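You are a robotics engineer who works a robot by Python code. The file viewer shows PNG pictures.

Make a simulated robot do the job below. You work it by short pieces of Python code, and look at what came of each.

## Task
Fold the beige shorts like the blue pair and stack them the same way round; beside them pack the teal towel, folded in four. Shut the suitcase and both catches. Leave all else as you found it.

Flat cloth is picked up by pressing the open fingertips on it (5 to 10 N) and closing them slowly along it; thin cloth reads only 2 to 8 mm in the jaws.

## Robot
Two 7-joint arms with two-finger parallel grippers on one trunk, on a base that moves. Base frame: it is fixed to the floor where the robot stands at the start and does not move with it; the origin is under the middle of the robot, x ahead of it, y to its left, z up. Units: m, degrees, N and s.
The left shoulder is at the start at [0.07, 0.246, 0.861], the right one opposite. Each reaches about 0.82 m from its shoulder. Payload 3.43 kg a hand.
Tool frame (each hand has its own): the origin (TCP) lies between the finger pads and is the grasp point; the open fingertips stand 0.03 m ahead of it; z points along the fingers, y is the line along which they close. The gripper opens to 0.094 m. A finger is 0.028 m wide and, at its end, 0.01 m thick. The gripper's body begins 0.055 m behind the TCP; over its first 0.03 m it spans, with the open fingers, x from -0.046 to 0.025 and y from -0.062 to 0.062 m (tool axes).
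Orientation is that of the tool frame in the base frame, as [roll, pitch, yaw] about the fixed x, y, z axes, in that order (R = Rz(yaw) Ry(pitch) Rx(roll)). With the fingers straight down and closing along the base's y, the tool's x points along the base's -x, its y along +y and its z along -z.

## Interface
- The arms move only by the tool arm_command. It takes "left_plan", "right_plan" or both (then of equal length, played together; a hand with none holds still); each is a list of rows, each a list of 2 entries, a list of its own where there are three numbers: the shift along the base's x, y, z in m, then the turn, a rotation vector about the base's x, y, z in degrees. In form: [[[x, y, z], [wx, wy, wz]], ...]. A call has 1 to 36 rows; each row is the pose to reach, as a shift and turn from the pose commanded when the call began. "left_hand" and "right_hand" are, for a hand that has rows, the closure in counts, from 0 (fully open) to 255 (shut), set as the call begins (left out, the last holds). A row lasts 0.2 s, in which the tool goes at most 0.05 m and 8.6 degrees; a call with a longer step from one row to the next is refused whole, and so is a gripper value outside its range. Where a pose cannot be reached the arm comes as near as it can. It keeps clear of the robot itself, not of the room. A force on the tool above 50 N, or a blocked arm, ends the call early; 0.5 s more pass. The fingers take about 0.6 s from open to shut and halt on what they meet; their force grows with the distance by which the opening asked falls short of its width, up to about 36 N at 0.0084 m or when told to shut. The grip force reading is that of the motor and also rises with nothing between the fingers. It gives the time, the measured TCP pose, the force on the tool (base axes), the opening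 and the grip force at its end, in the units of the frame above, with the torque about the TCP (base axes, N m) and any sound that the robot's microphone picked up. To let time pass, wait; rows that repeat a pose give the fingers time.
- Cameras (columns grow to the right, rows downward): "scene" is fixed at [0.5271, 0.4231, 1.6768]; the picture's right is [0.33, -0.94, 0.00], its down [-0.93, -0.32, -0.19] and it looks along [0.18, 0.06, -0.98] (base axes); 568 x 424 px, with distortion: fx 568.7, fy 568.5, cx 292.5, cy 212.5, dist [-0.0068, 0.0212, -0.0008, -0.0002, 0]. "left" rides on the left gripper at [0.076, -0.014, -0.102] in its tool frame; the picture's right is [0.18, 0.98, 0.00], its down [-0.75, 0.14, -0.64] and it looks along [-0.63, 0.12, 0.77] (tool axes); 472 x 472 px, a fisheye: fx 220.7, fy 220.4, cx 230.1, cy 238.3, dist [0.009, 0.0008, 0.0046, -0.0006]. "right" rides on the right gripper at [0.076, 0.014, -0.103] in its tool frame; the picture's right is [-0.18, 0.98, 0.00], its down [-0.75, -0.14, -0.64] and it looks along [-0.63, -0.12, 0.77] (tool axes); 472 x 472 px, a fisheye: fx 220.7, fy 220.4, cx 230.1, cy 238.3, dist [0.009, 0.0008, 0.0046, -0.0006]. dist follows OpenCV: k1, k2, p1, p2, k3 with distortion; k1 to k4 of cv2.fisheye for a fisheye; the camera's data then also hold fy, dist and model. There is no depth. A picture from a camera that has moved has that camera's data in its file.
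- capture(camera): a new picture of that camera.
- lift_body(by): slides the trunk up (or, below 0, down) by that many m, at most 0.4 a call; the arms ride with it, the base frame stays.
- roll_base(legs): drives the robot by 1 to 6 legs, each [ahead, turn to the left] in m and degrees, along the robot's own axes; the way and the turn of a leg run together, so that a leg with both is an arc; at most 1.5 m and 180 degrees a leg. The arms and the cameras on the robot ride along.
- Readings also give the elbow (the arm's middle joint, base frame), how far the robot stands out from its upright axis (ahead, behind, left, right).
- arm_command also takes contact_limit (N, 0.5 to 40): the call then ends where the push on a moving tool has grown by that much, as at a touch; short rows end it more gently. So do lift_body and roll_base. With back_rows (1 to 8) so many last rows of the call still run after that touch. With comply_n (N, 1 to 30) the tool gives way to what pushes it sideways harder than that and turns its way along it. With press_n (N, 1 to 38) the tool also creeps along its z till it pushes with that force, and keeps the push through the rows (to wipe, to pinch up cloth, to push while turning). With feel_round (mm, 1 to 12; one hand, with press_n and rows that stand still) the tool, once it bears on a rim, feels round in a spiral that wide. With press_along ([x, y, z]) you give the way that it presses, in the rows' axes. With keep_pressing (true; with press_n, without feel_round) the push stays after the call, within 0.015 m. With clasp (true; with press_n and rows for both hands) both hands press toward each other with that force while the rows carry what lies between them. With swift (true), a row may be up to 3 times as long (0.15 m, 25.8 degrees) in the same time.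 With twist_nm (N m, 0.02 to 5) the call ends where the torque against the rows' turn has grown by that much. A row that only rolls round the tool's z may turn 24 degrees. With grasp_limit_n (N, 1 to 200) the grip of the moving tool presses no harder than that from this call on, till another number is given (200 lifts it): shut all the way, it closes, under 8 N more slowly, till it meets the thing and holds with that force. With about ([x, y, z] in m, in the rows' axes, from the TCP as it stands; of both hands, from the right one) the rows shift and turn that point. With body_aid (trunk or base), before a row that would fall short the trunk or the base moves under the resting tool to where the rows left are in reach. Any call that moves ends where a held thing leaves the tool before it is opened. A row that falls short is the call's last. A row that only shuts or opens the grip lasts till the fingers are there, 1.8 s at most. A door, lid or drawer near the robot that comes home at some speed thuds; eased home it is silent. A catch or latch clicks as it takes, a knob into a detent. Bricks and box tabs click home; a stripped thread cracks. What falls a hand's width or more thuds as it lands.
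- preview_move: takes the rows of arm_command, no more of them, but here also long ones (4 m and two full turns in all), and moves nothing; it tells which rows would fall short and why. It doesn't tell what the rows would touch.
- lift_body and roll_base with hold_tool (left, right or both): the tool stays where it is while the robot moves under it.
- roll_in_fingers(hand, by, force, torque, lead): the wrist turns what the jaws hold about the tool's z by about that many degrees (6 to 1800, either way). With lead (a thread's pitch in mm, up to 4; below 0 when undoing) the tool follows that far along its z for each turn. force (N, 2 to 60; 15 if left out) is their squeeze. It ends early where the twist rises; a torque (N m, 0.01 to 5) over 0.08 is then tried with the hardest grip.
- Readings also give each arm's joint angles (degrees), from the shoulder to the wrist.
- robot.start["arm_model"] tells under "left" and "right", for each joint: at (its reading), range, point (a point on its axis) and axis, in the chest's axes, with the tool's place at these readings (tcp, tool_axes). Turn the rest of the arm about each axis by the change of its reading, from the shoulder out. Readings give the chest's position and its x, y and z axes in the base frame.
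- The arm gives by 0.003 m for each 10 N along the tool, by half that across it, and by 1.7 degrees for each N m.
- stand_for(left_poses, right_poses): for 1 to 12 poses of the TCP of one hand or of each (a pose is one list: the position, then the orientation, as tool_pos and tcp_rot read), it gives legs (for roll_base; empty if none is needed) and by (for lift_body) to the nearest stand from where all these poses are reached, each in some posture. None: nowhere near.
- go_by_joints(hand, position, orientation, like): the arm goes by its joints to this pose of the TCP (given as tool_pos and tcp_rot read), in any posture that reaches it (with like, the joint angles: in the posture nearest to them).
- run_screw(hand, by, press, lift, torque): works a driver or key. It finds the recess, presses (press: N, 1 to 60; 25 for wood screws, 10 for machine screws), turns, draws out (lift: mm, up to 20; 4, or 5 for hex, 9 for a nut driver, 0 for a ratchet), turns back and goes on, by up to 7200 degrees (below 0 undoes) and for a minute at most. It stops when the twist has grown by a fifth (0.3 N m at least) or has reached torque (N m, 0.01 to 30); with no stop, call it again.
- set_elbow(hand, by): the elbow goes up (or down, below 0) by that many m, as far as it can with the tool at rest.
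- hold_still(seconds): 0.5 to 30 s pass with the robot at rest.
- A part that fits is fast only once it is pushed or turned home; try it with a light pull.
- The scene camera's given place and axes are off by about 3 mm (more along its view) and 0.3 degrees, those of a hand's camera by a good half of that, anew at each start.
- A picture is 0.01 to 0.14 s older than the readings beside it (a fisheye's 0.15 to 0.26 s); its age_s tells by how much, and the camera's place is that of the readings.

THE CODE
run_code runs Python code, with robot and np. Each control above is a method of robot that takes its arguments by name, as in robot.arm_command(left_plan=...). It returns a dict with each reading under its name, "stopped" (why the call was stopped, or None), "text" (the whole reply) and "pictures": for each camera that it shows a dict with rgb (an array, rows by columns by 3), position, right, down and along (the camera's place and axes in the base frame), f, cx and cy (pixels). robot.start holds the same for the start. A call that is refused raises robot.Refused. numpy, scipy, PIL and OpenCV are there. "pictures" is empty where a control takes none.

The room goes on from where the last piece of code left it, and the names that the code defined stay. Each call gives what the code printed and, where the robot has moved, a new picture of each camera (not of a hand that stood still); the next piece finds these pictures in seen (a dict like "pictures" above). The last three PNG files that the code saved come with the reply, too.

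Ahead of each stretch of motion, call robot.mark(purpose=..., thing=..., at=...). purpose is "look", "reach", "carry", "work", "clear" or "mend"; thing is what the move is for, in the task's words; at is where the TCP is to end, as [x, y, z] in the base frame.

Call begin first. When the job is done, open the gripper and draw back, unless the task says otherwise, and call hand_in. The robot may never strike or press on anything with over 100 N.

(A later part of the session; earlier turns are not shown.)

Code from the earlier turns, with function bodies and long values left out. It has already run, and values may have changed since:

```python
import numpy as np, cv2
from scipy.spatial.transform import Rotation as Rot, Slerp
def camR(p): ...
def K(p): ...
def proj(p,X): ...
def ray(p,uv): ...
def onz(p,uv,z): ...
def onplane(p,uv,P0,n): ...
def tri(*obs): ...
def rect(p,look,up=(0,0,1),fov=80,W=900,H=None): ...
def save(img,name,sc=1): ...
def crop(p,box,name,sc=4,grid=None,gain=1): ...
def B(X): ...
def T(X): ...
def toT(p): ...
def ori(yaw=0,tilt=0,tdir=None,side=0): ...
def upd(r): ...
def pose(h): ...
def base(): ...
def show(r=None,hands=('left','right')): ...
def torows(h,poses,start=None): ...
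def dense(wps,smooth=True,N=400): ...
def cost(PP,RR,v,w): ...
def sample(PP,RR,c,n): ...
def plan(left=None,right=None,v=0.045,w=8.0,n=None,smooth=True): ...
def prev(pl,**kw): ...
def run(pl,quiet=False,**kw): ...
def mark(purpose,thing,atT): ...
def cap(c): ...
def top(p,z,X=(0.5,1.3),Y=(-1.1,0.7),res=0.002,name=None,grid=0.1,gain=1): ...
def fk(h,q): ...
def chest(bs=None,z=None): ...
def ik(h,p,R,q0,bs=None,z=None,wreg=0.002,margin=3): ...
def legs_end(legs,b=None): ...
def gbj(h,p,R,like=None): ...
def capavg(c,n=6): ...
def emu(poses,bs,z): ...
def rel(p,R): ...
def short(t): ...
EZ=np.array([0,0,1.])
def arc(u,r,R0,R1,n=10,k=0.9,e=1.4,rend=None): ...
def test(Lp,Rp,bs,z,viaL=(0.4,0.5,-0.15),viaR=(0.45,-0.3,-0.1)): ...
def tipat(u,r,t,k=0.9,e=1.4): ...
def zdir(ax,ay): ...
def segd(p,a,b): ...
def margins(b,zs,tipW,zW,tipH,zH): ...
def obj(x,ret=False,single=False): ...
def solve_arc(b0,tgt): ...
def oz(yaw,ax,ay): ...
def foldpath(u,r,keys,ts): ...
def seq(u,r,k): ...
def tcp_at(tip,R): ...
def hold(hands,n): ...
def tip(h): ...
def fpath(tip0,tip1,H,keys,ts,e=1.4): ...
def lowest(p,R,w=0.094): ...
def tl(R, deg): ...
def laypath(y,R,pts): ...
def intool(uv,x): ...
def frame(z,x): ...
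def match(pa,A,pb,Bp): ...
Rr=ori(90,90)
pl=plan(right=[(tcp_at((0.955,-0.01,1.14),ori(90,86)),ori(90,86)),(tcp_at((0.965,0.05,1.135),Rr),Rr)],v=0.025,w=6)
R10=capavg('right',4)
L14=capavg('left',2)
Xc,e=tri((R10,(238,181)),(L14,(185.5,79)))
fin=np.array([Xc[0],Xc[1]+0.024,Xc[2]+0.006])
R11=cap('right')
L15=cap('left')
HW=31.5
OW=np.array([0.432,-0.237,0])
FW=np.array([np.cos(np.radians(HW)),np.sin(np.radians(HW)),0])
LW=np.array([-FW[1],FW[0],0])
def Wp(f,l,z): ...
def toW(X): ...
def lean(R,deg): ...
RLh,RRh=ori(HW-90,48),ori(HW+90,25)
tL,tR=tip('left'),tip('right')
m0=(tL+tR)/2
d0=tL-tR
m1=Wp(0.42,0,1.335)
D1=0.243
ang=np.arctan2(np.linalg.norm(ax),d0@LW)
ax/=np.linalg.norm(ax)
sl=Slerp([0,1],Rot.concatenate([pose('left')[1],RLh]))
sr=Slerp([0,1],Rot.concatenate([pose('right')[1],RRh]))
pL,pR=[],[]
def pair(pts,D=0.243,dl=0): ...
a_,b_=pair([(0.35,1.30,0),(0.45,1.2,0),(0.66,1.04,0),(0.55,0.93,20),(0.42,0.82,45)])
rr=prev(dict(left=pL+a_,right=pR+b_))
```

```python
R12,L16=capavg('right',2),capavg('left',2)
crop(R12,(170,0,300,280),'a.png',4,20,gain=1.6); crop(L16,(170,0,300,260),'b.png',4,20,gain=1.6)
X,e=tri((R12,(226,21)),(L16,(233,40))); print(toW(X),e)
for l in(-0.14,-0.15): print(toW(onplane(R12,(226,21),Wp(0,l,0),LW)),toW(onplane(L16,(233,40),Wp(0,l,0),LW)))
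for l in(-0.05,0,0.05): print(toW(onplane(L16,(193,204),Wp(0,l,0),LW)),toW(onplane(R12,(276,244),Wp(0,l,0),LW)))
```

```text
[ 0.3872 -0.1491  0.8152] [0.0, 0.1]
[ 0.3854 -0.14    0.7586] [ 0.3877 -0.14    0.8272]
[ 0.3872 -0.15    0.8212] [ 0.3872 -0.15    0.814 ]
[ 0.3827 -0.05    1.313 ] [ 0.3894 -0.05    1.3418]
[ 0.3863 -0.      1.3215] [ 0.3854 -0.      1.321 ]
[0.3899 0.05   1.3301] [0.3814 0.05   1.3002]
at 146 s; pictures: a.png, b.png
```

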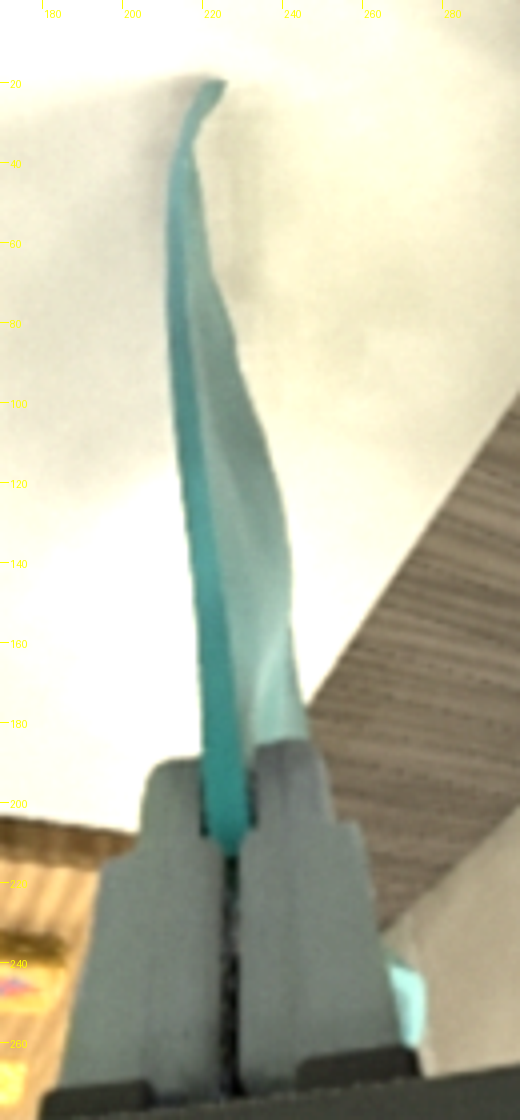

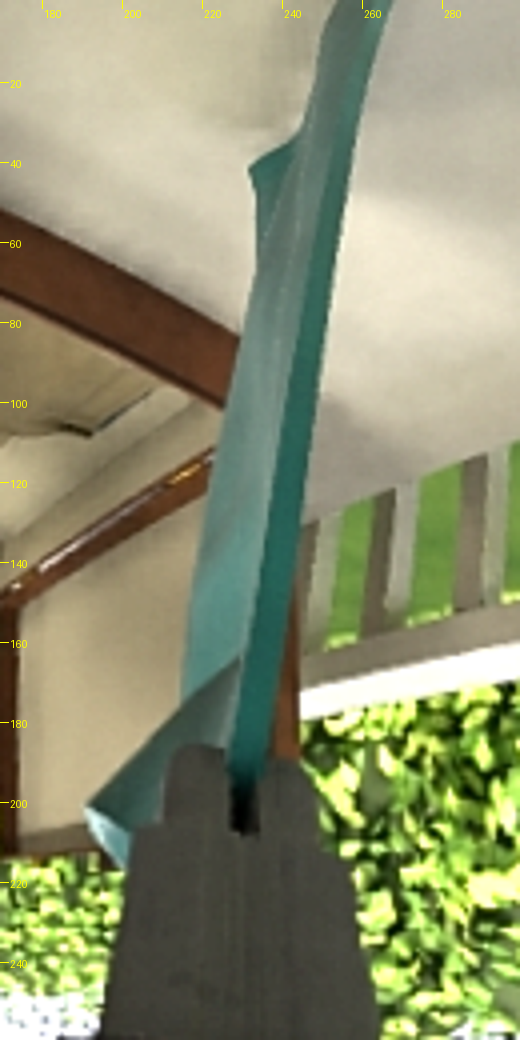

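```python
Dh=0.256
a_,b_=pair([(0.335,1.335,0),(0.345,1.30,0),(0.45,1.205,0),(0.58,1.10,0),(0.66,1.045,0)],Dh)
pl=plan(left=a_,right=b_,v=0.022); print(len(pl['left'])); rr=prev(pl)
if 'short' not in rr['text']:
    mark('work','teal towel, lay down the lower half',pl['right'][-1][0])
    r=run(pl)
    S7=cap('scene'); R13,L17=cap('right'),cap('left')
    save(np.hstack([top(p,0.785,X=(0.55,1.2),Y=(-0.35,0.35),res=0.0013,grid=0.1) for p in(S7,L17,R13)]),'a.png')
```

```text
25
every row is in reach
t 151.7 stopped: None
  | left joints allow a turn about the tool's z of: [120.0, -250.0]
  | right joints allow a turn about the tool's z of: [240.0, -130.0]
left T [0.9167 0.2351 1.0645] z [ 0.39 -0.63 -0.67] y [0.85 0.52 0.  ] F [ 0.6 -0.8 -1. ] w 0.0029 gf 35.7 q [81.0, 27.7, 95.8, 44.8, -23.0, -89.0, -56.1] elb [0.53 0.24 1.22]
right T [ 1.069  -0.012   1.0718] z [-0.23  0.36 -0.91] y [-0.85 -0.53  0.  ] F [ 0.3  0.4 -1.1] w 0.0068 gf 36.2 q [99.6, 21.5, 63.6, 48.4, -19.0, -84.3, -49.3] elb [ 0.9  -0.33  1.29]
base T [ 0.432 -0.237 31.55 ] chest z 1.2609 out [0.72, 0.27, 0.42, 0.4]
at 152 s; pictures: scene, right, left, a.png
```

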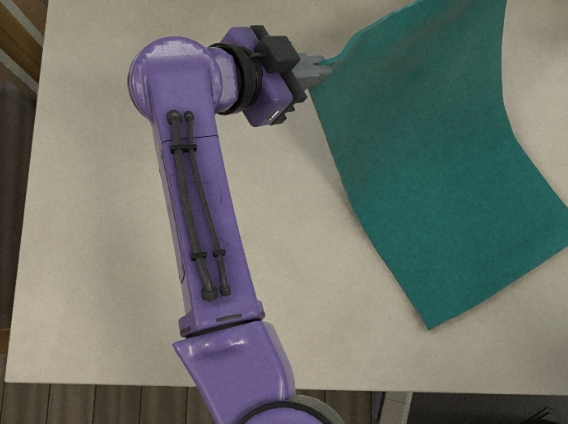

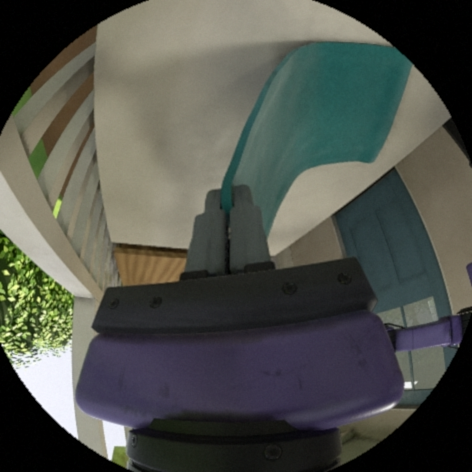

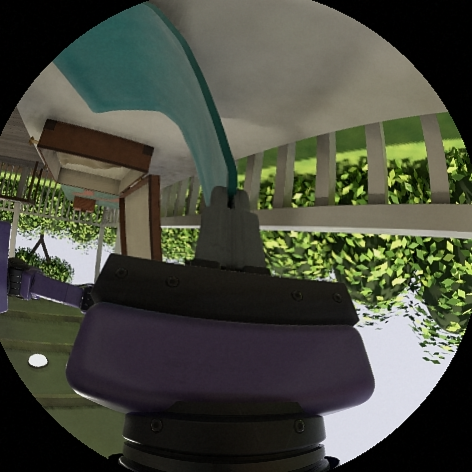

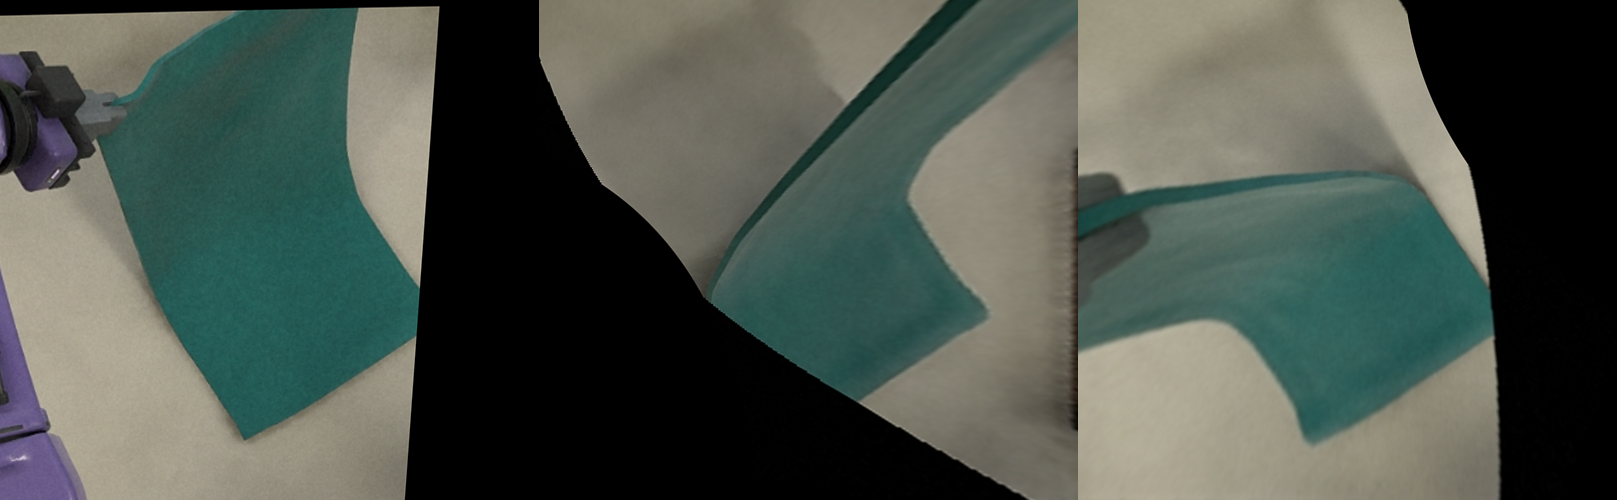

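```python
cL=toW(onz(S7,(428.5,330),0.785)); print('L',cL,toW(onz(R13,(373,162),0.785)))
cR=toW(onz(L17,(94,111),0.785)); print('R',cR,'scene edge',toW(onz(S7,(567,246),0.785)),toW(onz(S7,(567,207),0.785)),toW(onz(S7,(520,146),0.785)),toW(onz(S7,(375,250),0.785)))
def rel_pts(pts,lL,lR,df=0.0):
    A_,B_=[],[]
    for k,(f,z,t) in enumerate(pts):
        s=(k+1)/len(pts)
        A_.append((tcp_at(Wp(f,lL,z),lean(RLh,t)),lean(RLh,t))); B_.append((tcp_at(Wp(f+df*s,lR,z),lean(RRh,t)),lean(RRh,t)))
    return A_,B_
```

```text
L [0.3079 0.1268 0.785 ] [0.31   0.1444 0.785 ]
R [ 0.3106 -0.1787  0.785 ] scene edge [ 0.307  -0.1331  0.785 ] [ 0.3585 -0.1698  0.785 ] [ 0.4806 -0.1629  0.785 ] [0.4546 0.1326 0.785 ]
at 152 s; pictures: none, as the robot has not moved
```

```python
pts=[(0.57,1.04,3,-0.008),(0.475,0.99,15,-0.016),(0.39,0.915,30,-0.022),(0.338,0.848,44,-0.0235),(0.326,0.814,50,-0.0235)]
A_=[(tcp_at(Wp(f,dl+0.1285,z),lean(ori(HW-90,48-t*0.08),t)),lean(ori(HW-90,48-t*0.08),t)) for f,z,t,dl in pts]
B_=[(tcp_at(Wp(f+0.009*t/50,dl-0.1285,z),lean(RRh,t)),lean(RRh,t)) for f,z,t,dl in pts]
pl=plan(left=A_,right=B_,v=0.02,w=5); print(len(pl['left']),lowest(*A_[-1],0.025),lowest(*B_[-1],0.025)); rr=prev(pl)
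if 'short' not in rr['text']:
    mark('work','teal towel, first fold',pl['right'][-1][0])
    r=run(pl)
    S7=cap('scene'); R13,L17=cap('right'),cap('left')
    save(np.hstack([rect(L17,tip('left'),fov=70,W=600)['rgb'],rect(R13,tip('right'),fov=70,W=600)['rgb']]),'a.png')
```

```text
23 (np.float64(0.795), np.float64(0.798), np.float64(0.793)) (np.float64(0.809), np.float64(0.83), np.float64(0.795))
every row is in reach
t 158.2 stopped: stopped in row 23 (right hand): the force on the tool passed its limit at 67 N (the readings are from after the stop); the commanded pose is now the measured one
  | left joints allow a turn about the tool's z of: [130.0, -260.0]
  | right joints allow a turn about the tool's z of: [340.0, -70.0]
  | stops so far: 1, the hardest at 67 N
  | stopped in row 23 (right hand): the force on the tool passed its limit at 67 N (the readings are from after the stop); the commanded pose is now the measured one
left T [0.6367 0.036  0.847 ] z [ 0.81 -0.32 -0.49] y [0.59 0.35 0.73] F [ 0.2 -2.3 -2.1] w 0.0029 gf 36.2 q [-18.5, 60.4, 138.5, 122.3, -159.9, -6.1, -47.2] elb [0.21 0.2  1.1 ]
right T [ 0.7912 -0.2112  0.8524] z [ 0.34  0.67 -0.66] y [-0.58 -0.4  -0.71] F [ 1.8  0.1 -0.4] w 0.0068 gf 35.5 q [97.8, -3.3, -0.1, 131.8, -50.5, 96.2, -114.4] elb [ 0.86 -0.24  1.27]
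base T [ 0.432 -0.237 31.55 ] chest z 1.2614 out [0.43, 0.27, 0.57, 0.31]
at 159 s; hardest force stop 67 N; pictures: scene, right, left, a.png
```

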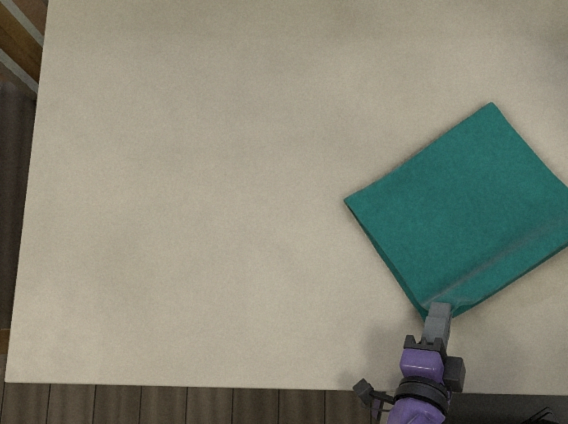

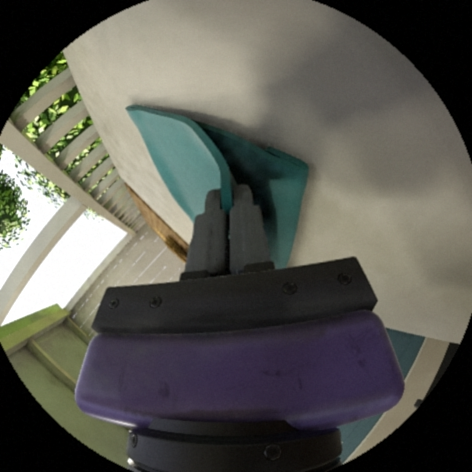

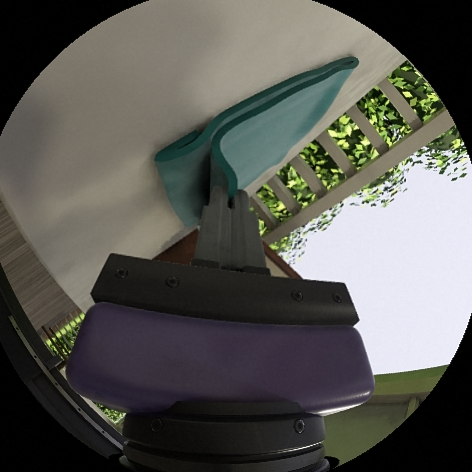

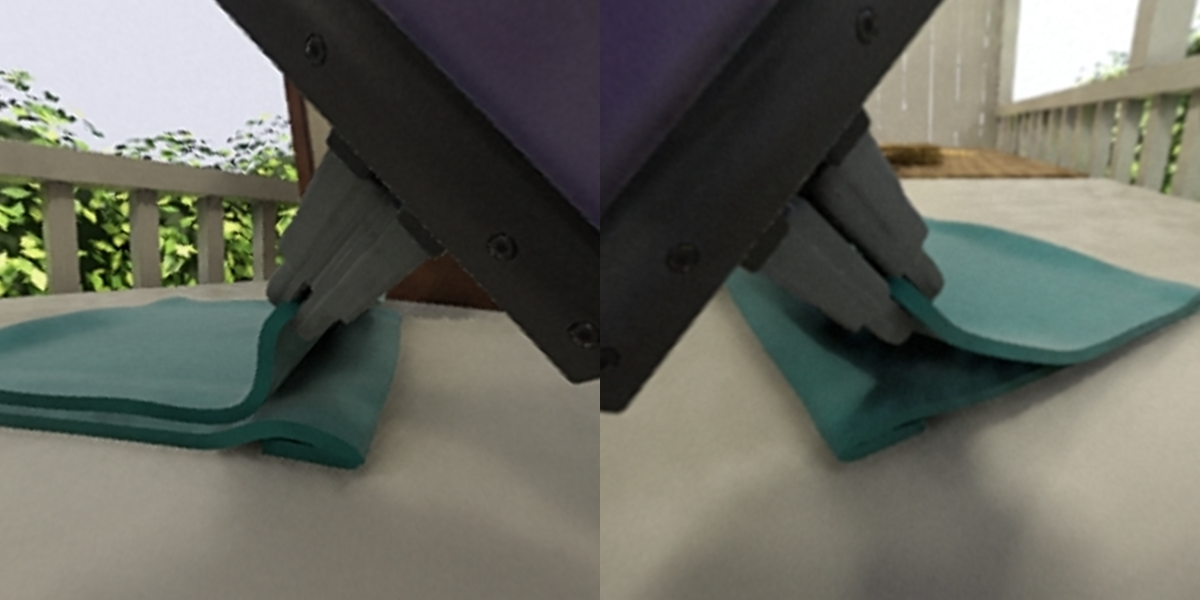

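```python
p,R=pose('right'); print('right camera housing',p+R.apply([0.095,0.014,-0.115]))
def pair2(pts,Dh=0.257):
    A_=[(tcp_at(Wp(f,dl+Dh/2,z),lean(ori(HW-90,48-t*0.08),t)),lean(ori(HW-90,48-t*0.08),t)) for f,z,t,dl in pts]
    B_=[(tcp_at(Wp(f+0.009*t/50,dl-Dh/2,z),lean(RRh,t)),lean(RRh,t)) for f,z,t,dl in pts]
    return A_,B_
A_,B_=pair2([(0.35,0.88,42,-0.01),(0.40,1.0,20,0.01),(0.39,1.16,5,0.03),(0.33,1.28,0,0.04),(0.31,1.322,0,0.04)])
pl=plan(left=A_,right=B_,v=0.025,w=5); print(len(pl['left'])); rr=prev(pl)
```

```text
right camera housing [ 0.8136 -0.3534  0.8937]
22
every row is in reach
at 159 s; pictures: scene
```

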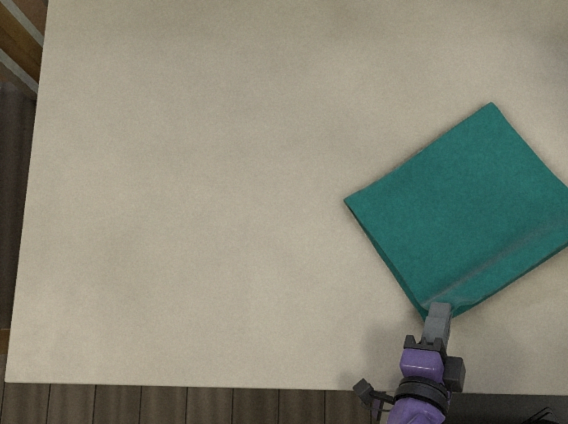

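```python
mark('mend','teal towel, free the tucked hem',pl['right'][-1][0])
r=run(pl)
R12,L16=capavg('right',2),capavg('left',2)
save(np.hstack([rect(R12,Wp(0.33,-0.05,0.83),up=LW,fov=40,W=600)['rgb'],rect(L16,(0.8,-0.45,0.85),fov=60,W=600)['rgb']]),'a.png')
print([proj(L16,X).round(1) for X in[(0.6416,-0.3412,0.8747),(0.640,-0.345,0.781),(1.1155,-0.3455,1.2321)]])
```

```text
t 164.7 stopped: None
  | left joints allow a turn about the tool's z of: [170.0, -170.0]
  | right joints allow a turn about the tool's z of: [170.0, -230.0]
  | stops so far: 1, the hardest at 67 N
left T [0.5959 0.0877 1.3429] z [ 0.39 -0.63 -0.67] y [0.85 0.53 0.  ] F [ 0.6 -1.2 -1.5] w 0.0029 gf 35.3 q [99.4, 85.0, 121.8, 127.9, -3.5, -96.9, -3.8] elb [0.25 0.28 1.29]
right T [ 0.7485 -0.1608  1.3501] z [-0.21  0.37 -0.9 ] y [-0.85 -0.52 -0.01] F [ 0.7  0.4 -1.4] w 0.0068 gf 36.4 q [164.5, 52.9, 60.8, 121.6, 0.5, -91.2, -1.9] elb [ 0.79 -0.56  1.45]
base T [ 0.432 -0.237 31.55 ] chest z 1.2625 out [0.37, 0.27, 0.6, 0.54]
[array([172.8,  72.2]), array([179.4,  53.1]), array([270.4, 218.4])]
at 166 s; pictures: scene, right, left, a.png
```

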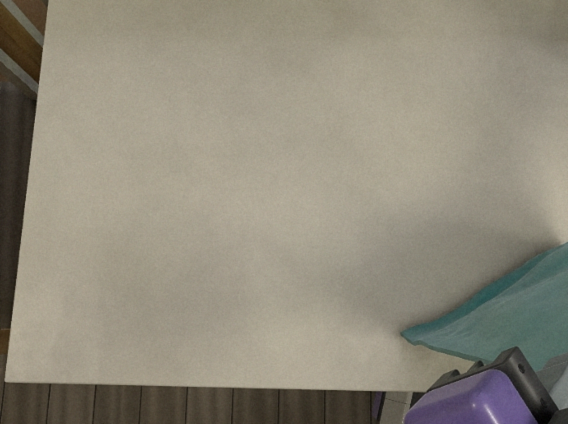

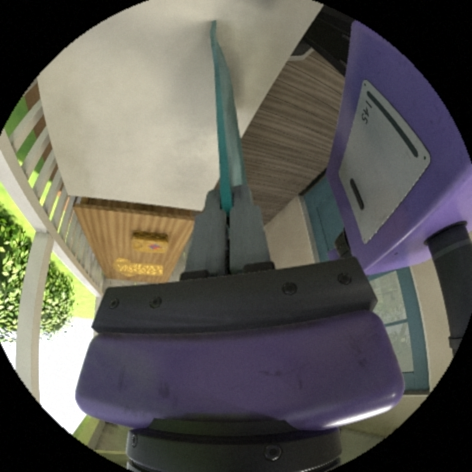

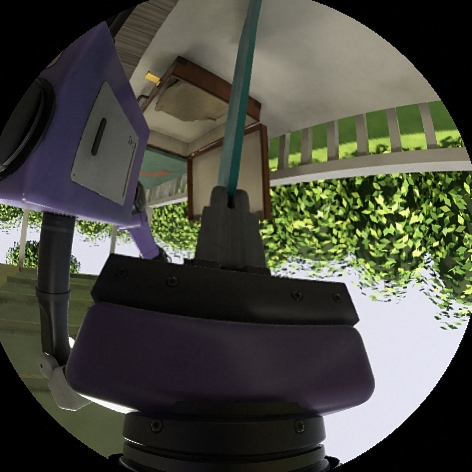

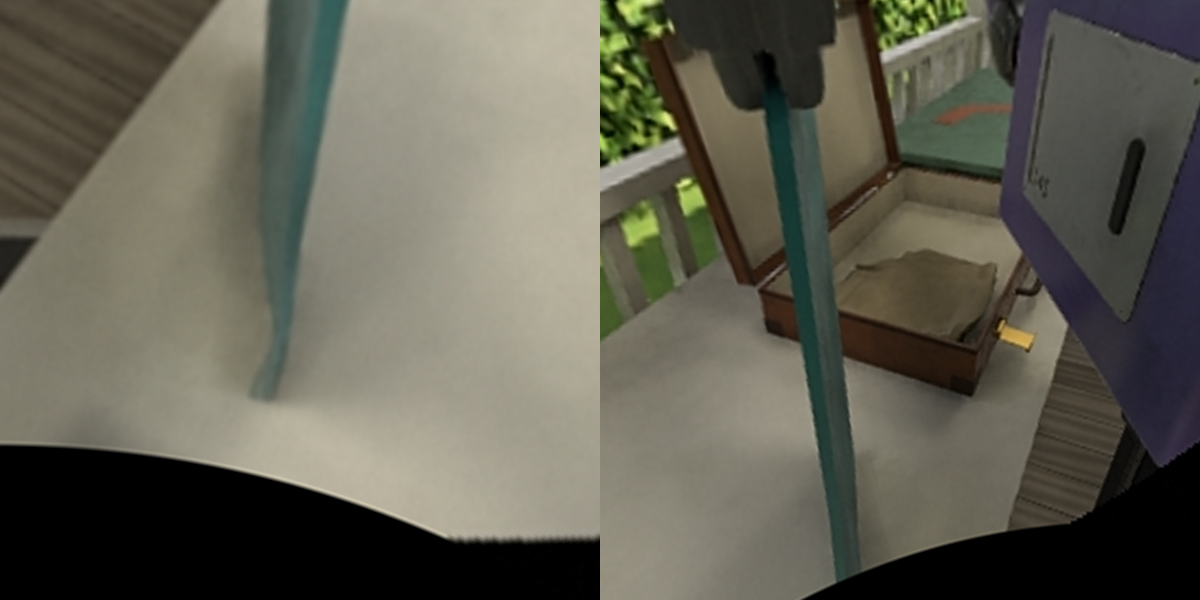

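```python
A_,B_=pair2([(0.325,1.305,0,0.04),(0.39,1.29,0,0.04),(0.47,1.268,0,0.04),(0.54,1.225,3,0.04)])
pl=plan(left=A_,right=B_,v=0.018,w=5); rr=prev(pl)
mark('work','teal towel, lay down the lower half',Wp(0.70,-0.09,1.09))
r=run(pl)
R12,L16,S8=capavg('right',2),capavg('left',2),cap('scene')
save(np.hstack([rect(R12,Wp(0.42,-0.05,0.82),up=LW,fov=40,W=600)['rgb'],rect(L16,Wp(0.42,-0.05,0.82),fov=50,W=600)['rgb']]),'a.png')
```

```text
every row is in reach
t 169.8 stopped: None
  | left joints allow a turn about the tool's z of: [160.0, -260.0]
  | right joints allow a turn about the tool's z of: [240.0, -200.0]
  | stops so far: 1, the hardest at 67 N
left T [0.7921 0.2073 1.2449] z [ 0.41 -0.61 -0.67] y [0.85 0.52 0.05] F [ 0.4 -0.7 -1.7] w 0.0029 gf 36.7 q [87.0, 56.1, 111.7, 89.1, -24.9, -95.9, -26.8] elb [0.4  0.3  1.26]
right T [ 0.945  -0.0421  1.2519] z [-0.18  0.39 -0.9 ] y [-0.85 -0.52 -0.05] F [ 0.3  0.5 -1.4] w 0.0068 gf 35.7 q [130.4, 35.9, 60.8, 87.3, -17.1, -83.3, -26.8] elb [ 0.87 -0.43  1.41]
base T [ 0.432 -0.237 31.55 ] chest z 1.2625 out [0.6, 0.27, 0.54, 0.47]
at 172 s; pictures: scene, right, left, a.png
```

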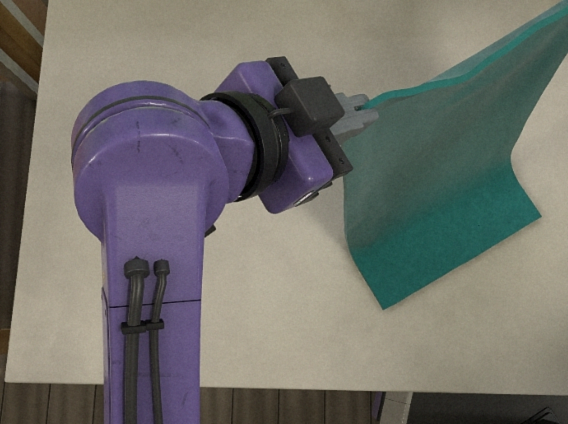

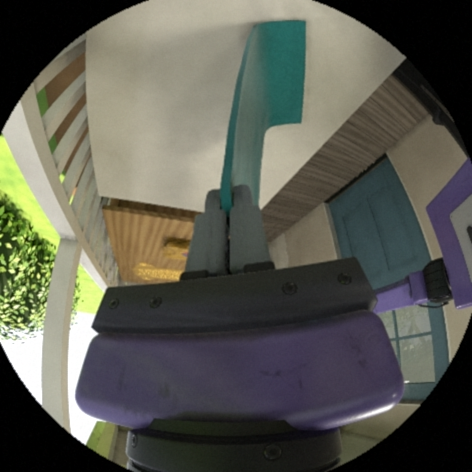

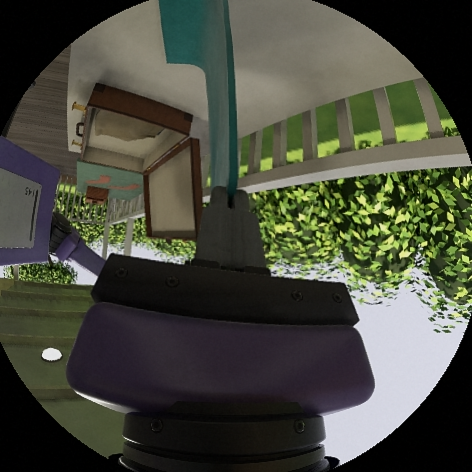

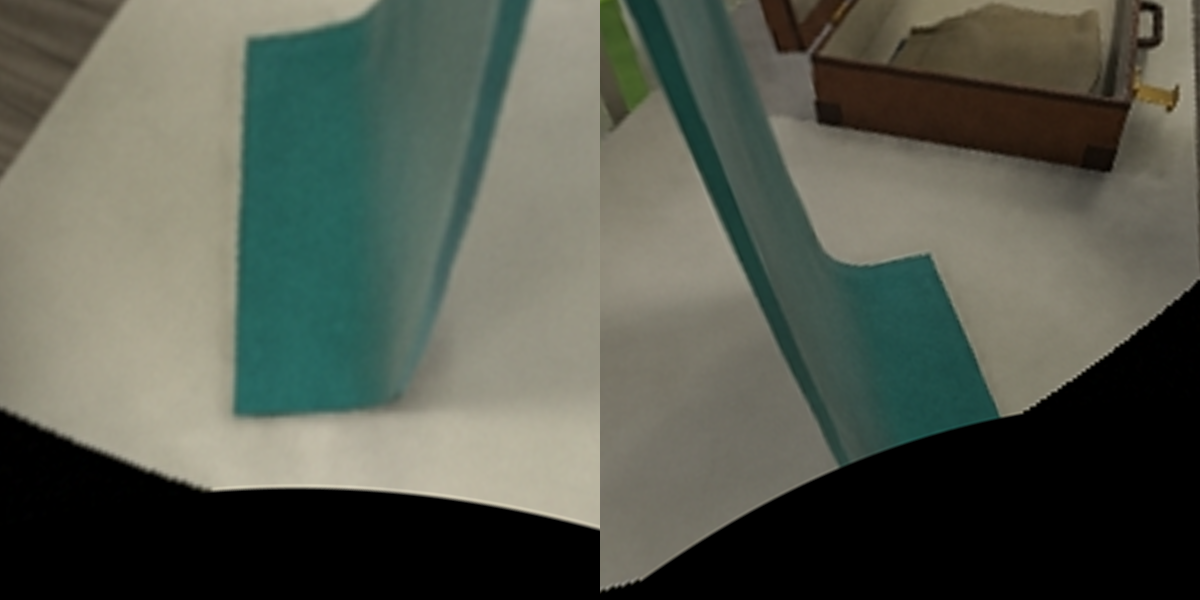

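```python
print(toW(onz(S8,(383,309),0.785)),toW(onz(S8,(541,216),0.785)),toW(onz(R12,(302,123),0.785)),toW(onz(R12,(305,20),0.785)),toW(onz(L16,(166,64),0.785)))
A_,B_=pair2([(0.62,1.14,5,0.04),(0.69,1.06,8,0.04)])
pl=plan(left=A_,right=B_,v=0.022,w=5); rr=prev(pl)
r=run(pl)
R12,L16,S8=capavg('right',2),capavg('left',2),cap('scene')
save(np.hstack([rect(R12,Wp(0.42,-0.08,0.79),fov=35,W=600)['rgb'],rect(L16,Wp(0.42,-0.08,0.79),fov=35,W=600)['rgb']]),'a.png')
```

```text
[0.3702 0.1704 0.785 ] [ 0.3674 -0.1254  0.785 ] [0.3658 0.1799 0.785 ] [ 0.3677 -0.1173  0.785 ] [ 0.3631 -0.1379  0.785 ]
every row is in reach
t 174.6 stopped: None
  | left joints allow a turn about the tool's z of: [110.0, -250.0]
  | right joints allow a turn about the tool's z of: [240.0, -130.0]
  | stops so far: 1, the hardest at 67 N
left T [0.9188 0.2838 1.0801] z [ 0.46 -0.58 -0.67] y [0.85 0.51 0.14] F [-0.2 -0.8 -1.2] w 0.0029 gf 36.0 q [78.6, 25.7, 109.1, 35.9, -32.1, -94.1, -62.4] elb [0.53 0.24 1.22]
right T [1.071  0.0359 1.0862] z [-0.12  0.42 -0.9 ] y [-0.84 -0.52 -0.13] F [ 0.9  0.4 -0.8] w 0.0068 gf 36.3 q [100.4, 15.5, 62.4, 44.7, -22.1, -76.1, -52.2] elb [ 0.89 -0.31  1.3 ]
base T [ 0.432 -0.237 31.55 ] chest z 1.2625 out [0.74, 0.27, 0.41, 0.38]
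at 175 s; pictures: scene, right, left, a.png
```

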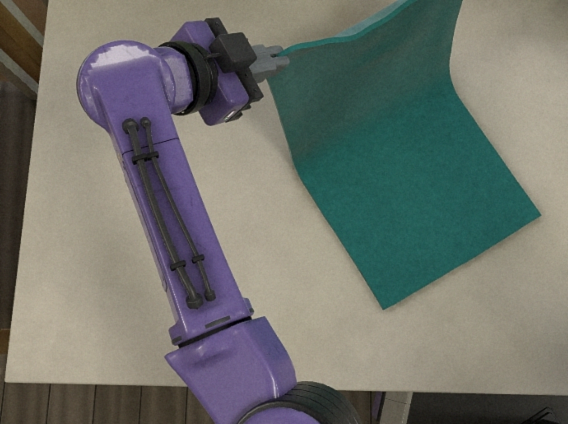

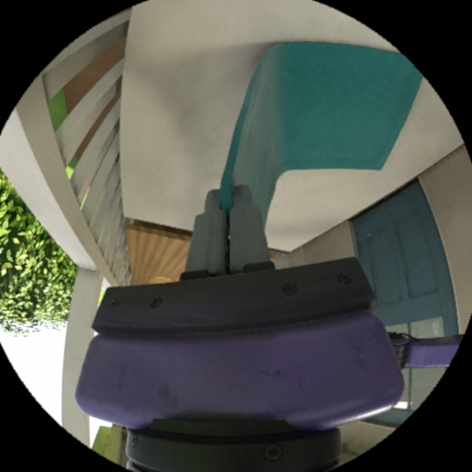

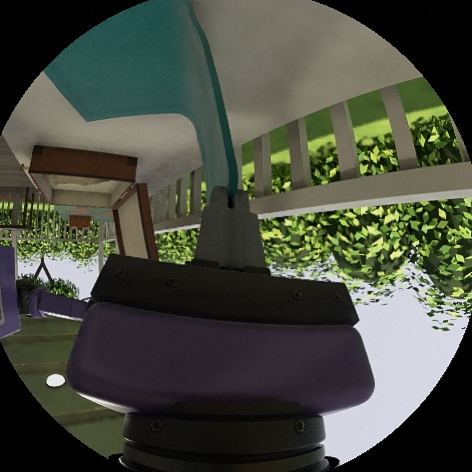

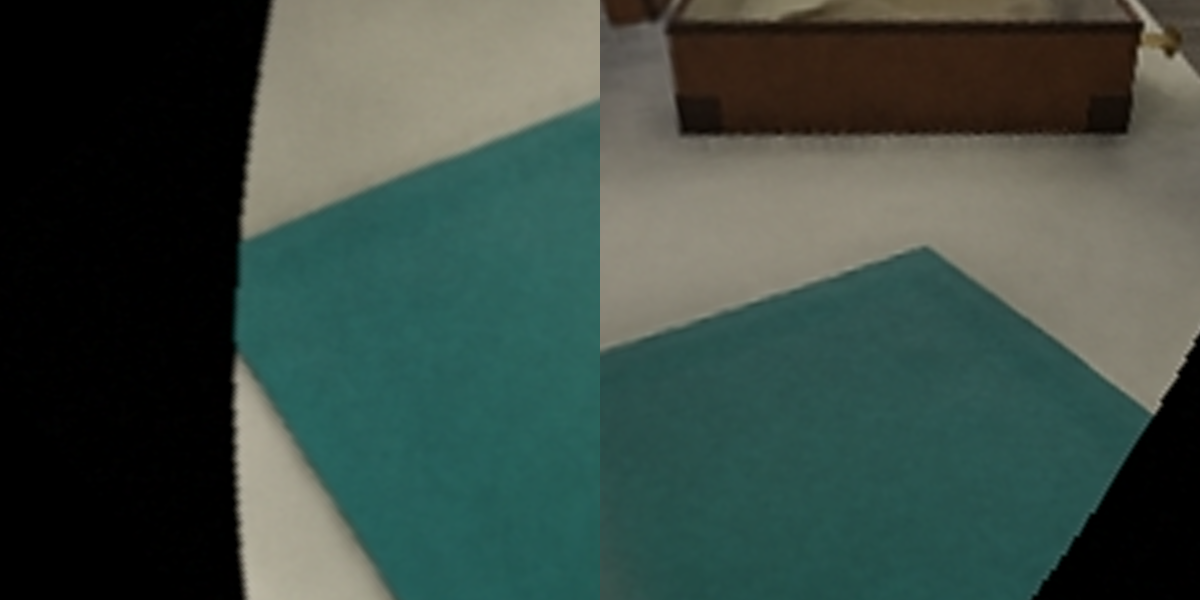

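```python
A_,B_=pair2([(0.625,1.05,8,0.034),(0.535,0.995,17,0.028),(0.45,0.92,30,0.024),(0.398,0.855,43,0.0225),(0.388,0.835,48,0.0225)])
A2,B2=pair2([(0.384,0.817,50,0.0225)])
print('housings',A2[0][0]+A2[0][1].apply([0.095,-0.014,-0.115]),B2[0][0]+B2[0][1].apply([0.095,0.014,-0.115]))
pl=plan(left=A_,right=B_,v=0.02,w=5); rr=prev(dict(left=pl['left']+A2,right=pl['right']+B2))
if 'short' not in rr['text']:
    mark('work','teal towel, first fold',B2[-1][0])
    r=run(pl)
    r=run(plan(left=A2,right=B2,v=0.006),contact_limit=6)
    S7=cap('scene'); R13,L17=cap('right'),cap('left')
    save(np.hstack([rect(L17,tip('left'),fov=70,W=600)['rgb'],rect(R13,tip('right'),fov=70,W=600)['rgb']]),'a.png')
```

```text
housings [0.5595 0.2165 0.8309] [ 0.8322 -0.2889  0.8649]
every row is in reach
t 180.9 stopped: None
  | left joints allow a turn about the tool's z of: [50.0, -360.0]
  | right joints allow a turn about the tool's z of: [360.0, -30.0]
  | stops so far: 1, the hardest at 67 N
left T [0.6588 0.1045 0.8497] z [ 0.82 -0.32 -0.48] y [0.57 0.35 0.74] F [ 1.5 -1.5 -1.6] w 0.0029 gf 35.8 q [-11.8, 63.5, 140.6, 115.5, -66.0, -7.1, -133.5] elb [0.22 0.22 1.11]
right T [ 0.8151 -0.141   0.8539] z [ 0.35  0.72 -0.6 ] y [-0.57 -0.35 -0.75] F [ 2.2  0.8 -0.7] w 0.0065 gf 36.1 q [100.9, -8.3, 4.7, 124.1, -42.6, 87.8, -106.8] elb [ 0.84 -0.22  1.29]
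base T [ 0.432 -0.237 31.55 ] chest z 1.2618 out [0.43, 0.27, 0.58, 0.31]
t 182.5 stopped: None
  | left joints allow a turn about the tool's z of: [30.0, -360.0]
  | right joints allow a turn about the tool's z of: [360.0, -70.0]
  | stops so far: 1, the hardest at 67 N
left T [0.6552 0.1016 0.8307] z [ 0.84 -0.3  -0.46] y [0.54 0.34 0.77] F [ 1.4 -1.6 -2. ] w 0.0029 gf 36.0 q [-18.0, 57.1, 146.5, 112.0, -57.6, -10.2, -148.0] elb [0.21 0.19 1.09]
right T [ 0.8113 -0.144   0.8345] z [ 0.37  0.72 -0.58] y [-0.55 -0.33 -0.77] F [ 2.2  0.8 -0.4] w 0.0065 gf 35.8 q [95.7, -9.3, 3.8, 120.6, -43.3, 92.3, -109.4] elb [ 0.84 -0.22  1.26]
base T [ 0.432 -0.237 31.55 ] chest z 1.2614 out [0.43, 0.27, 0.56, 0.31]
at 183 s; pictures: scene, right, left, a.png
```

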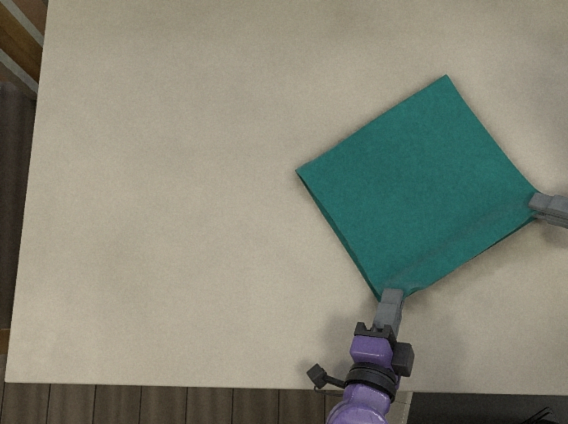

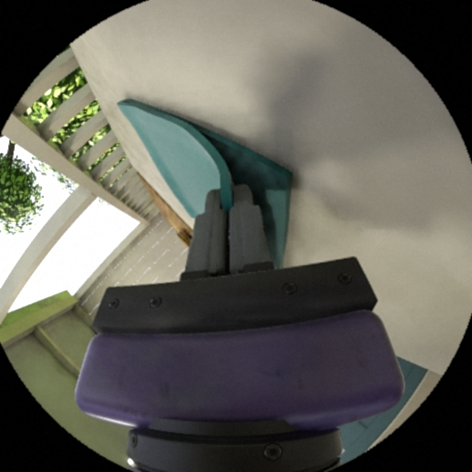

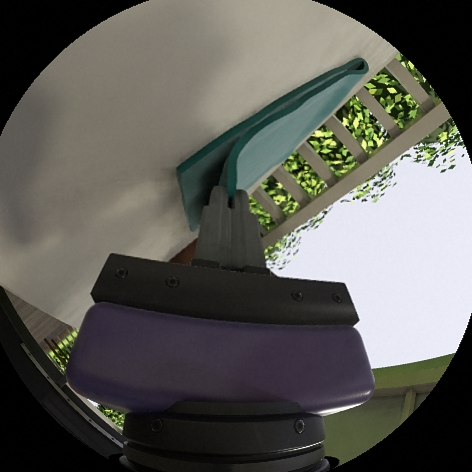

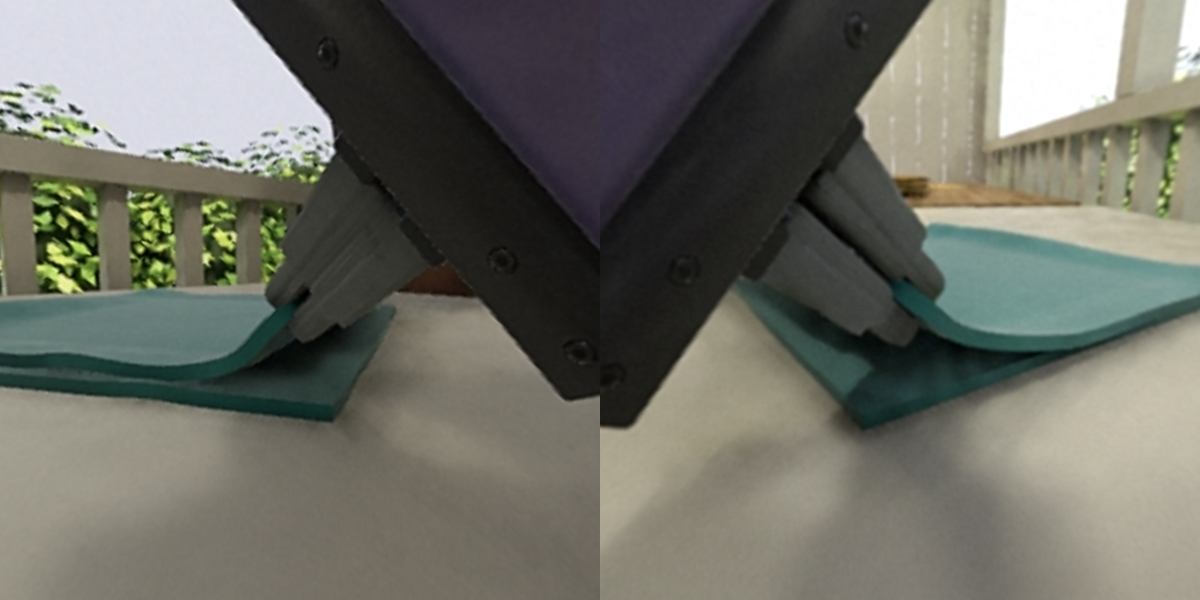

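```python
def back(h,d,up=0):
    p,R=pose(h); return (p-R.as_matrix()[:,2]*d+EZ*up,R)
mark('clear','teal towel',back('right',0.045,0.03)[0])
pl={h:[pose(h),back(h,0.005,0.002),back(h,0.02,0.004),back(h,0.035,0.012),back(h,0.045,0.035)] for h in('left','right')}
rr=prev(pl)
r=run(pl,left_hand=190,right_hand=185)
S9=cap('scene'); top(S9,0.79,X=(0.6,1.15),Y=(-0.22,0.35),res=0.0006,grid=0.05,name='a.png')
```

```text
left hand would fall short: row 4, 5 (row 4: joint 3, 7 at its end (1 is at the shoulder); short by 0.012 m and 0.0 degrees; another posture of the arm reaches the last pose; with body_aid the robot looks for a place from which the rows are in reach)
t 184.1 stopped: None
  | left hand out of reach, approached as far as the arm can: row 4 (row 4: joint 3, 7 at its end (1 is at the shoulder); short by 0.012 m and 0.0 degrees)
  | left joints allow a turn about the tool's z of: [0.0, -360.0]
  | right joints allow a turn about the tool's z of: [340.0, -30.0]
  | stops so far: 1, the hardest at 67 N
left T [0.6345 0.1093 0.8512] z [ 0.83 -0.3  -0.46] y [0.55 0.34 0.76] F [ 1.3 -1.4 -2.1] w 0.0238 gf 0.0 q [-21.4, 65.4, 147.8, 117.3, -32.2, -7.2, -170.0] elb [0.2  0.21 1.13]
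right T [ 0.7984 -0.1695  0.8666] z [ 0.37  0.72 -0.58] y [-0.55 -0.33 -0.77] F [ 2.5  0.6 -1.2] w 0.0256 gf 0.1 q [100.2, -9.8, 2.6, 129.7, -46.7, 98.9, -111.7] elb [ 0.83 -0.22  1.28]
base T [ 0.432 -0.237 31.55 ] chest z 1.2614 out [0.43, 0.27, 0.58, 0.31]
at 184 s; pictures: scene, right, left, a.png
```

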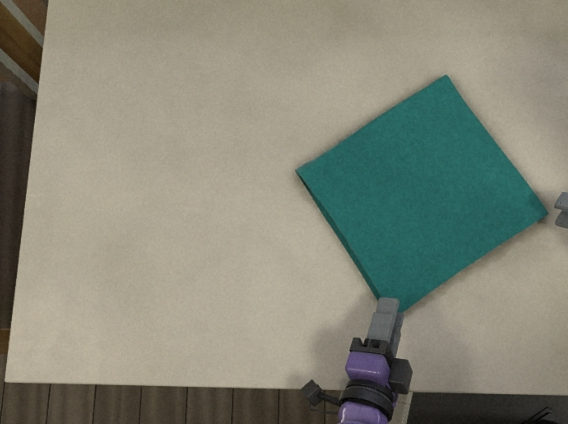

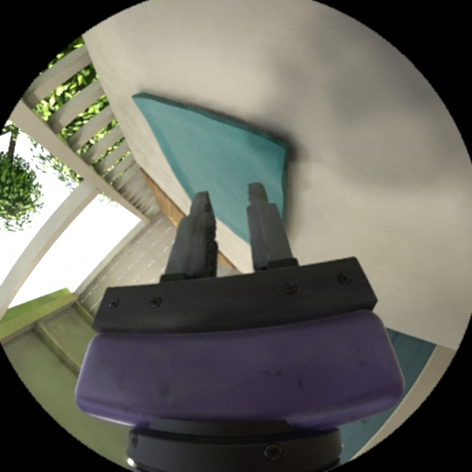

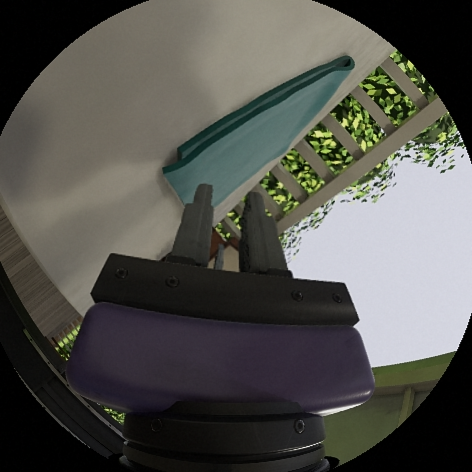

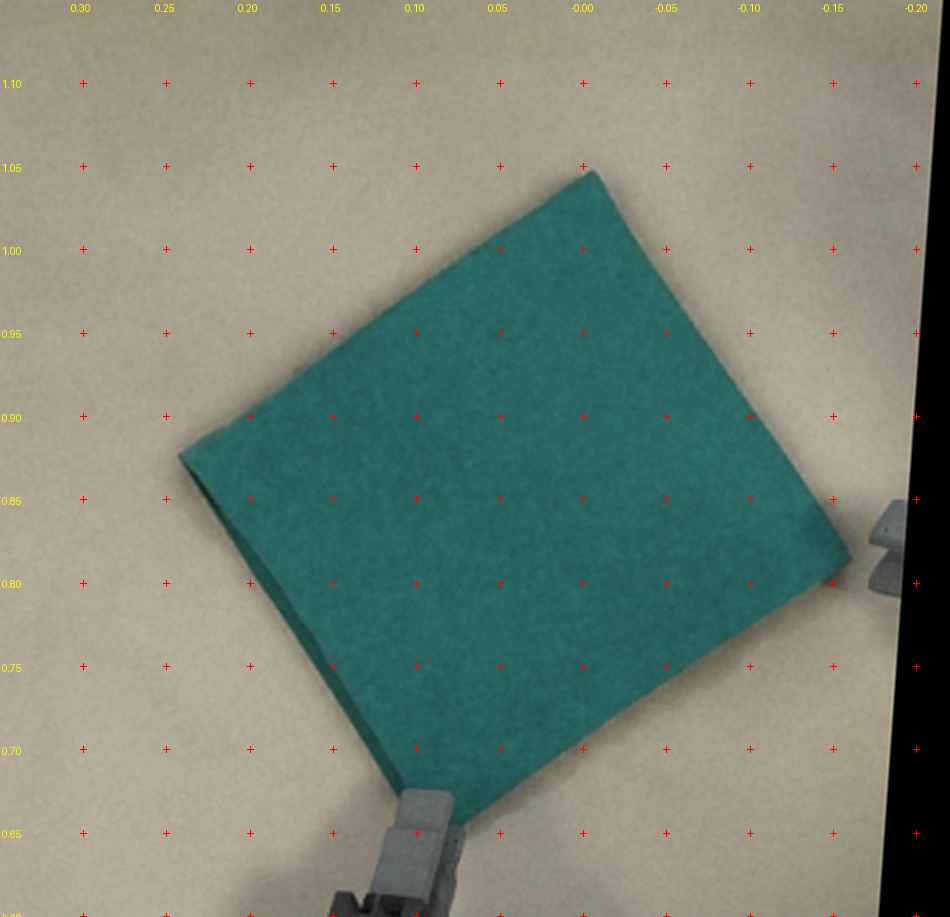

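```python
HP=33.6; dP=np.array([np.cos(np.radians(HP)),np.sin(np.radians(HP)),0])
pN=np.array([0.766,-0.013,0.79]); pF=np.array([0.925,0.093,0.79]); RP=ori(HP)
preL=(tcp_at(pF+EZ*0.155,RP),RP); preR=(tcp_at(pN+EZ*0.155,RP),RP)
def tryp(left=None,right=None,**k):
    pl=plan(left=left,right=right,**k); print(len(list(pl.values())[0]),short(robot.preview_move(**{h+'_plan':torows(h,p) for h,p in pl.items()})['text'])); return pl
v1=lean(ori(HW-90,44),20)
tryp(left=[(pose('left')[0]+np.array([0.05,0.04,0.07]),v1),preL])
tryp(left=[preL])
tryp(left=[(pose('left')[0]+np.array([0.08,0.06,0.06]),lean(ori(HW-90,44),35)),(tcp_at((0.85,0.2,0.97),ori(HW-60,30)),ori(HW-60,30)),preL])
tryp(right=[preR])
tryp(right=[(pose('right')[0]+np.array([0.04,0.02,0.08]),lean(RRh,15)),(tcp_at((0.83,-0.1,0.97),ori(HW+70,15)),ori(HW+70,15)),preR])
for h,P,q0s in(('left',preL,([90,15,80,60,-60,-90,30],)),('right',preR,([100,0,70,90,-60,-90,60],[100,0,10,90,120,90,-160]))):
    for q0 in q0s: print(h,ik(h,*P,q0))
```

```text
18 every row is in reach
16 every row is in reach
18 every row is in reach
14 every row is in reach
17 right hand would fall short: row 15 (row 15: the arm would meet the robot's body; short by 0.007 m and 4.0 degrees
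left (array([ 89.8,   6.3,  71.3,  57.2, -53.9, -88.4,  77.4]), 0.0, 0.0, array([0.61, 0.16, 1.25]))
right (array([104. ,  11.6,  61.3, 103.5, -61.1, -73.1, 104.6]), 0.0, 0.0, array([ 0.88, -0.29,  1.32]))
right (array([ 123.6,   -3.7,   43.1,  103.5,  112.8,   48.8, -118.9]), 0.0, 0.0, array([ 0.81, -0.25,  1.4 ]))
at 184 s; pictures: scene
```

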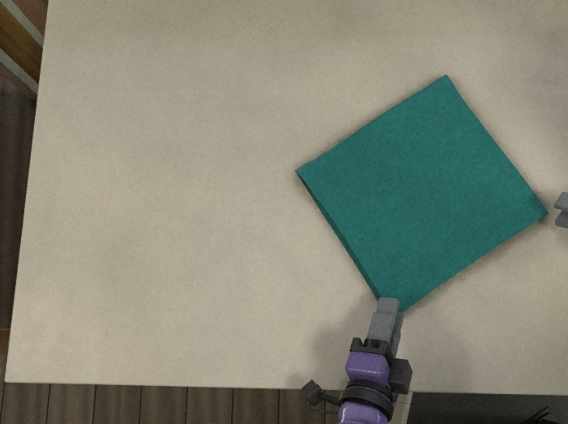

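```python
plA=plan(left=[(pose('left')[0]+np.array([0.07,0.07,0.07]),lean(ori(HW-90,44),30)),(tcp_at((0.84,0.2,0.96),ori(HW-45,22)),ori(HW-45,22)),preL],right=[preR])
print(len(plA['left']),short(robot.preview_move(**{h+'_plan':torows(h,p) for h,p in plA.items()})['text']))
def side(R,deg): return Rot.from_rotvec([-np.radians(deg),0,0])*R    # fingers toward -Y
print(side(ori(0),30).as_matrix()[:,2])
def lay2(x,pts): return [(tcp_at((x,y,z),side(ori(0),t)),side(ori(0),t)) for y,z,t in pts]
pts=[(-0.83,1.03,15),(-0.85,0.92,25),(-0.80,0.87,35),(-0.755,0.82,45)]
b0=base(); zs=1.131
for D in[(0.40,-0.58,-20),(0.38,-0.62,-15),(0.38,-0.70,-5),(0.42,-0.55,-30)]:
    sL=plA['left']+emu([(tcp_at(pF,RP),RP),(tcp_at(pF-dP*0.07+EZ*0.25,RP),RP)],b0,zs)+emu(lay2(0.917,pts),D,zs)
    sR=plA['right']+emu([(tcp_at(pN,RP),RP),(tcp_at(pN-dP*0.07+EZ*0.25,RP),RP)],b0,zs)+emu(lay2(0.726,pts),D,zs)
    print(D,short(robot.preview_move(left_plan=torows('left',sL),right_plan=torows('right',sR))['text']))
```

```text
18 every row is in reach
[ 0.    -0.5   -0.866]
(0.4, -0.58, -20) every row is in reach
(0.38, -0.62, -15) every row is in reach
(0.38, -0.7, -5) every row is in reach
(0.42, -0.55, -30) every row is in reach
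at 184 s; pictures: scene
```

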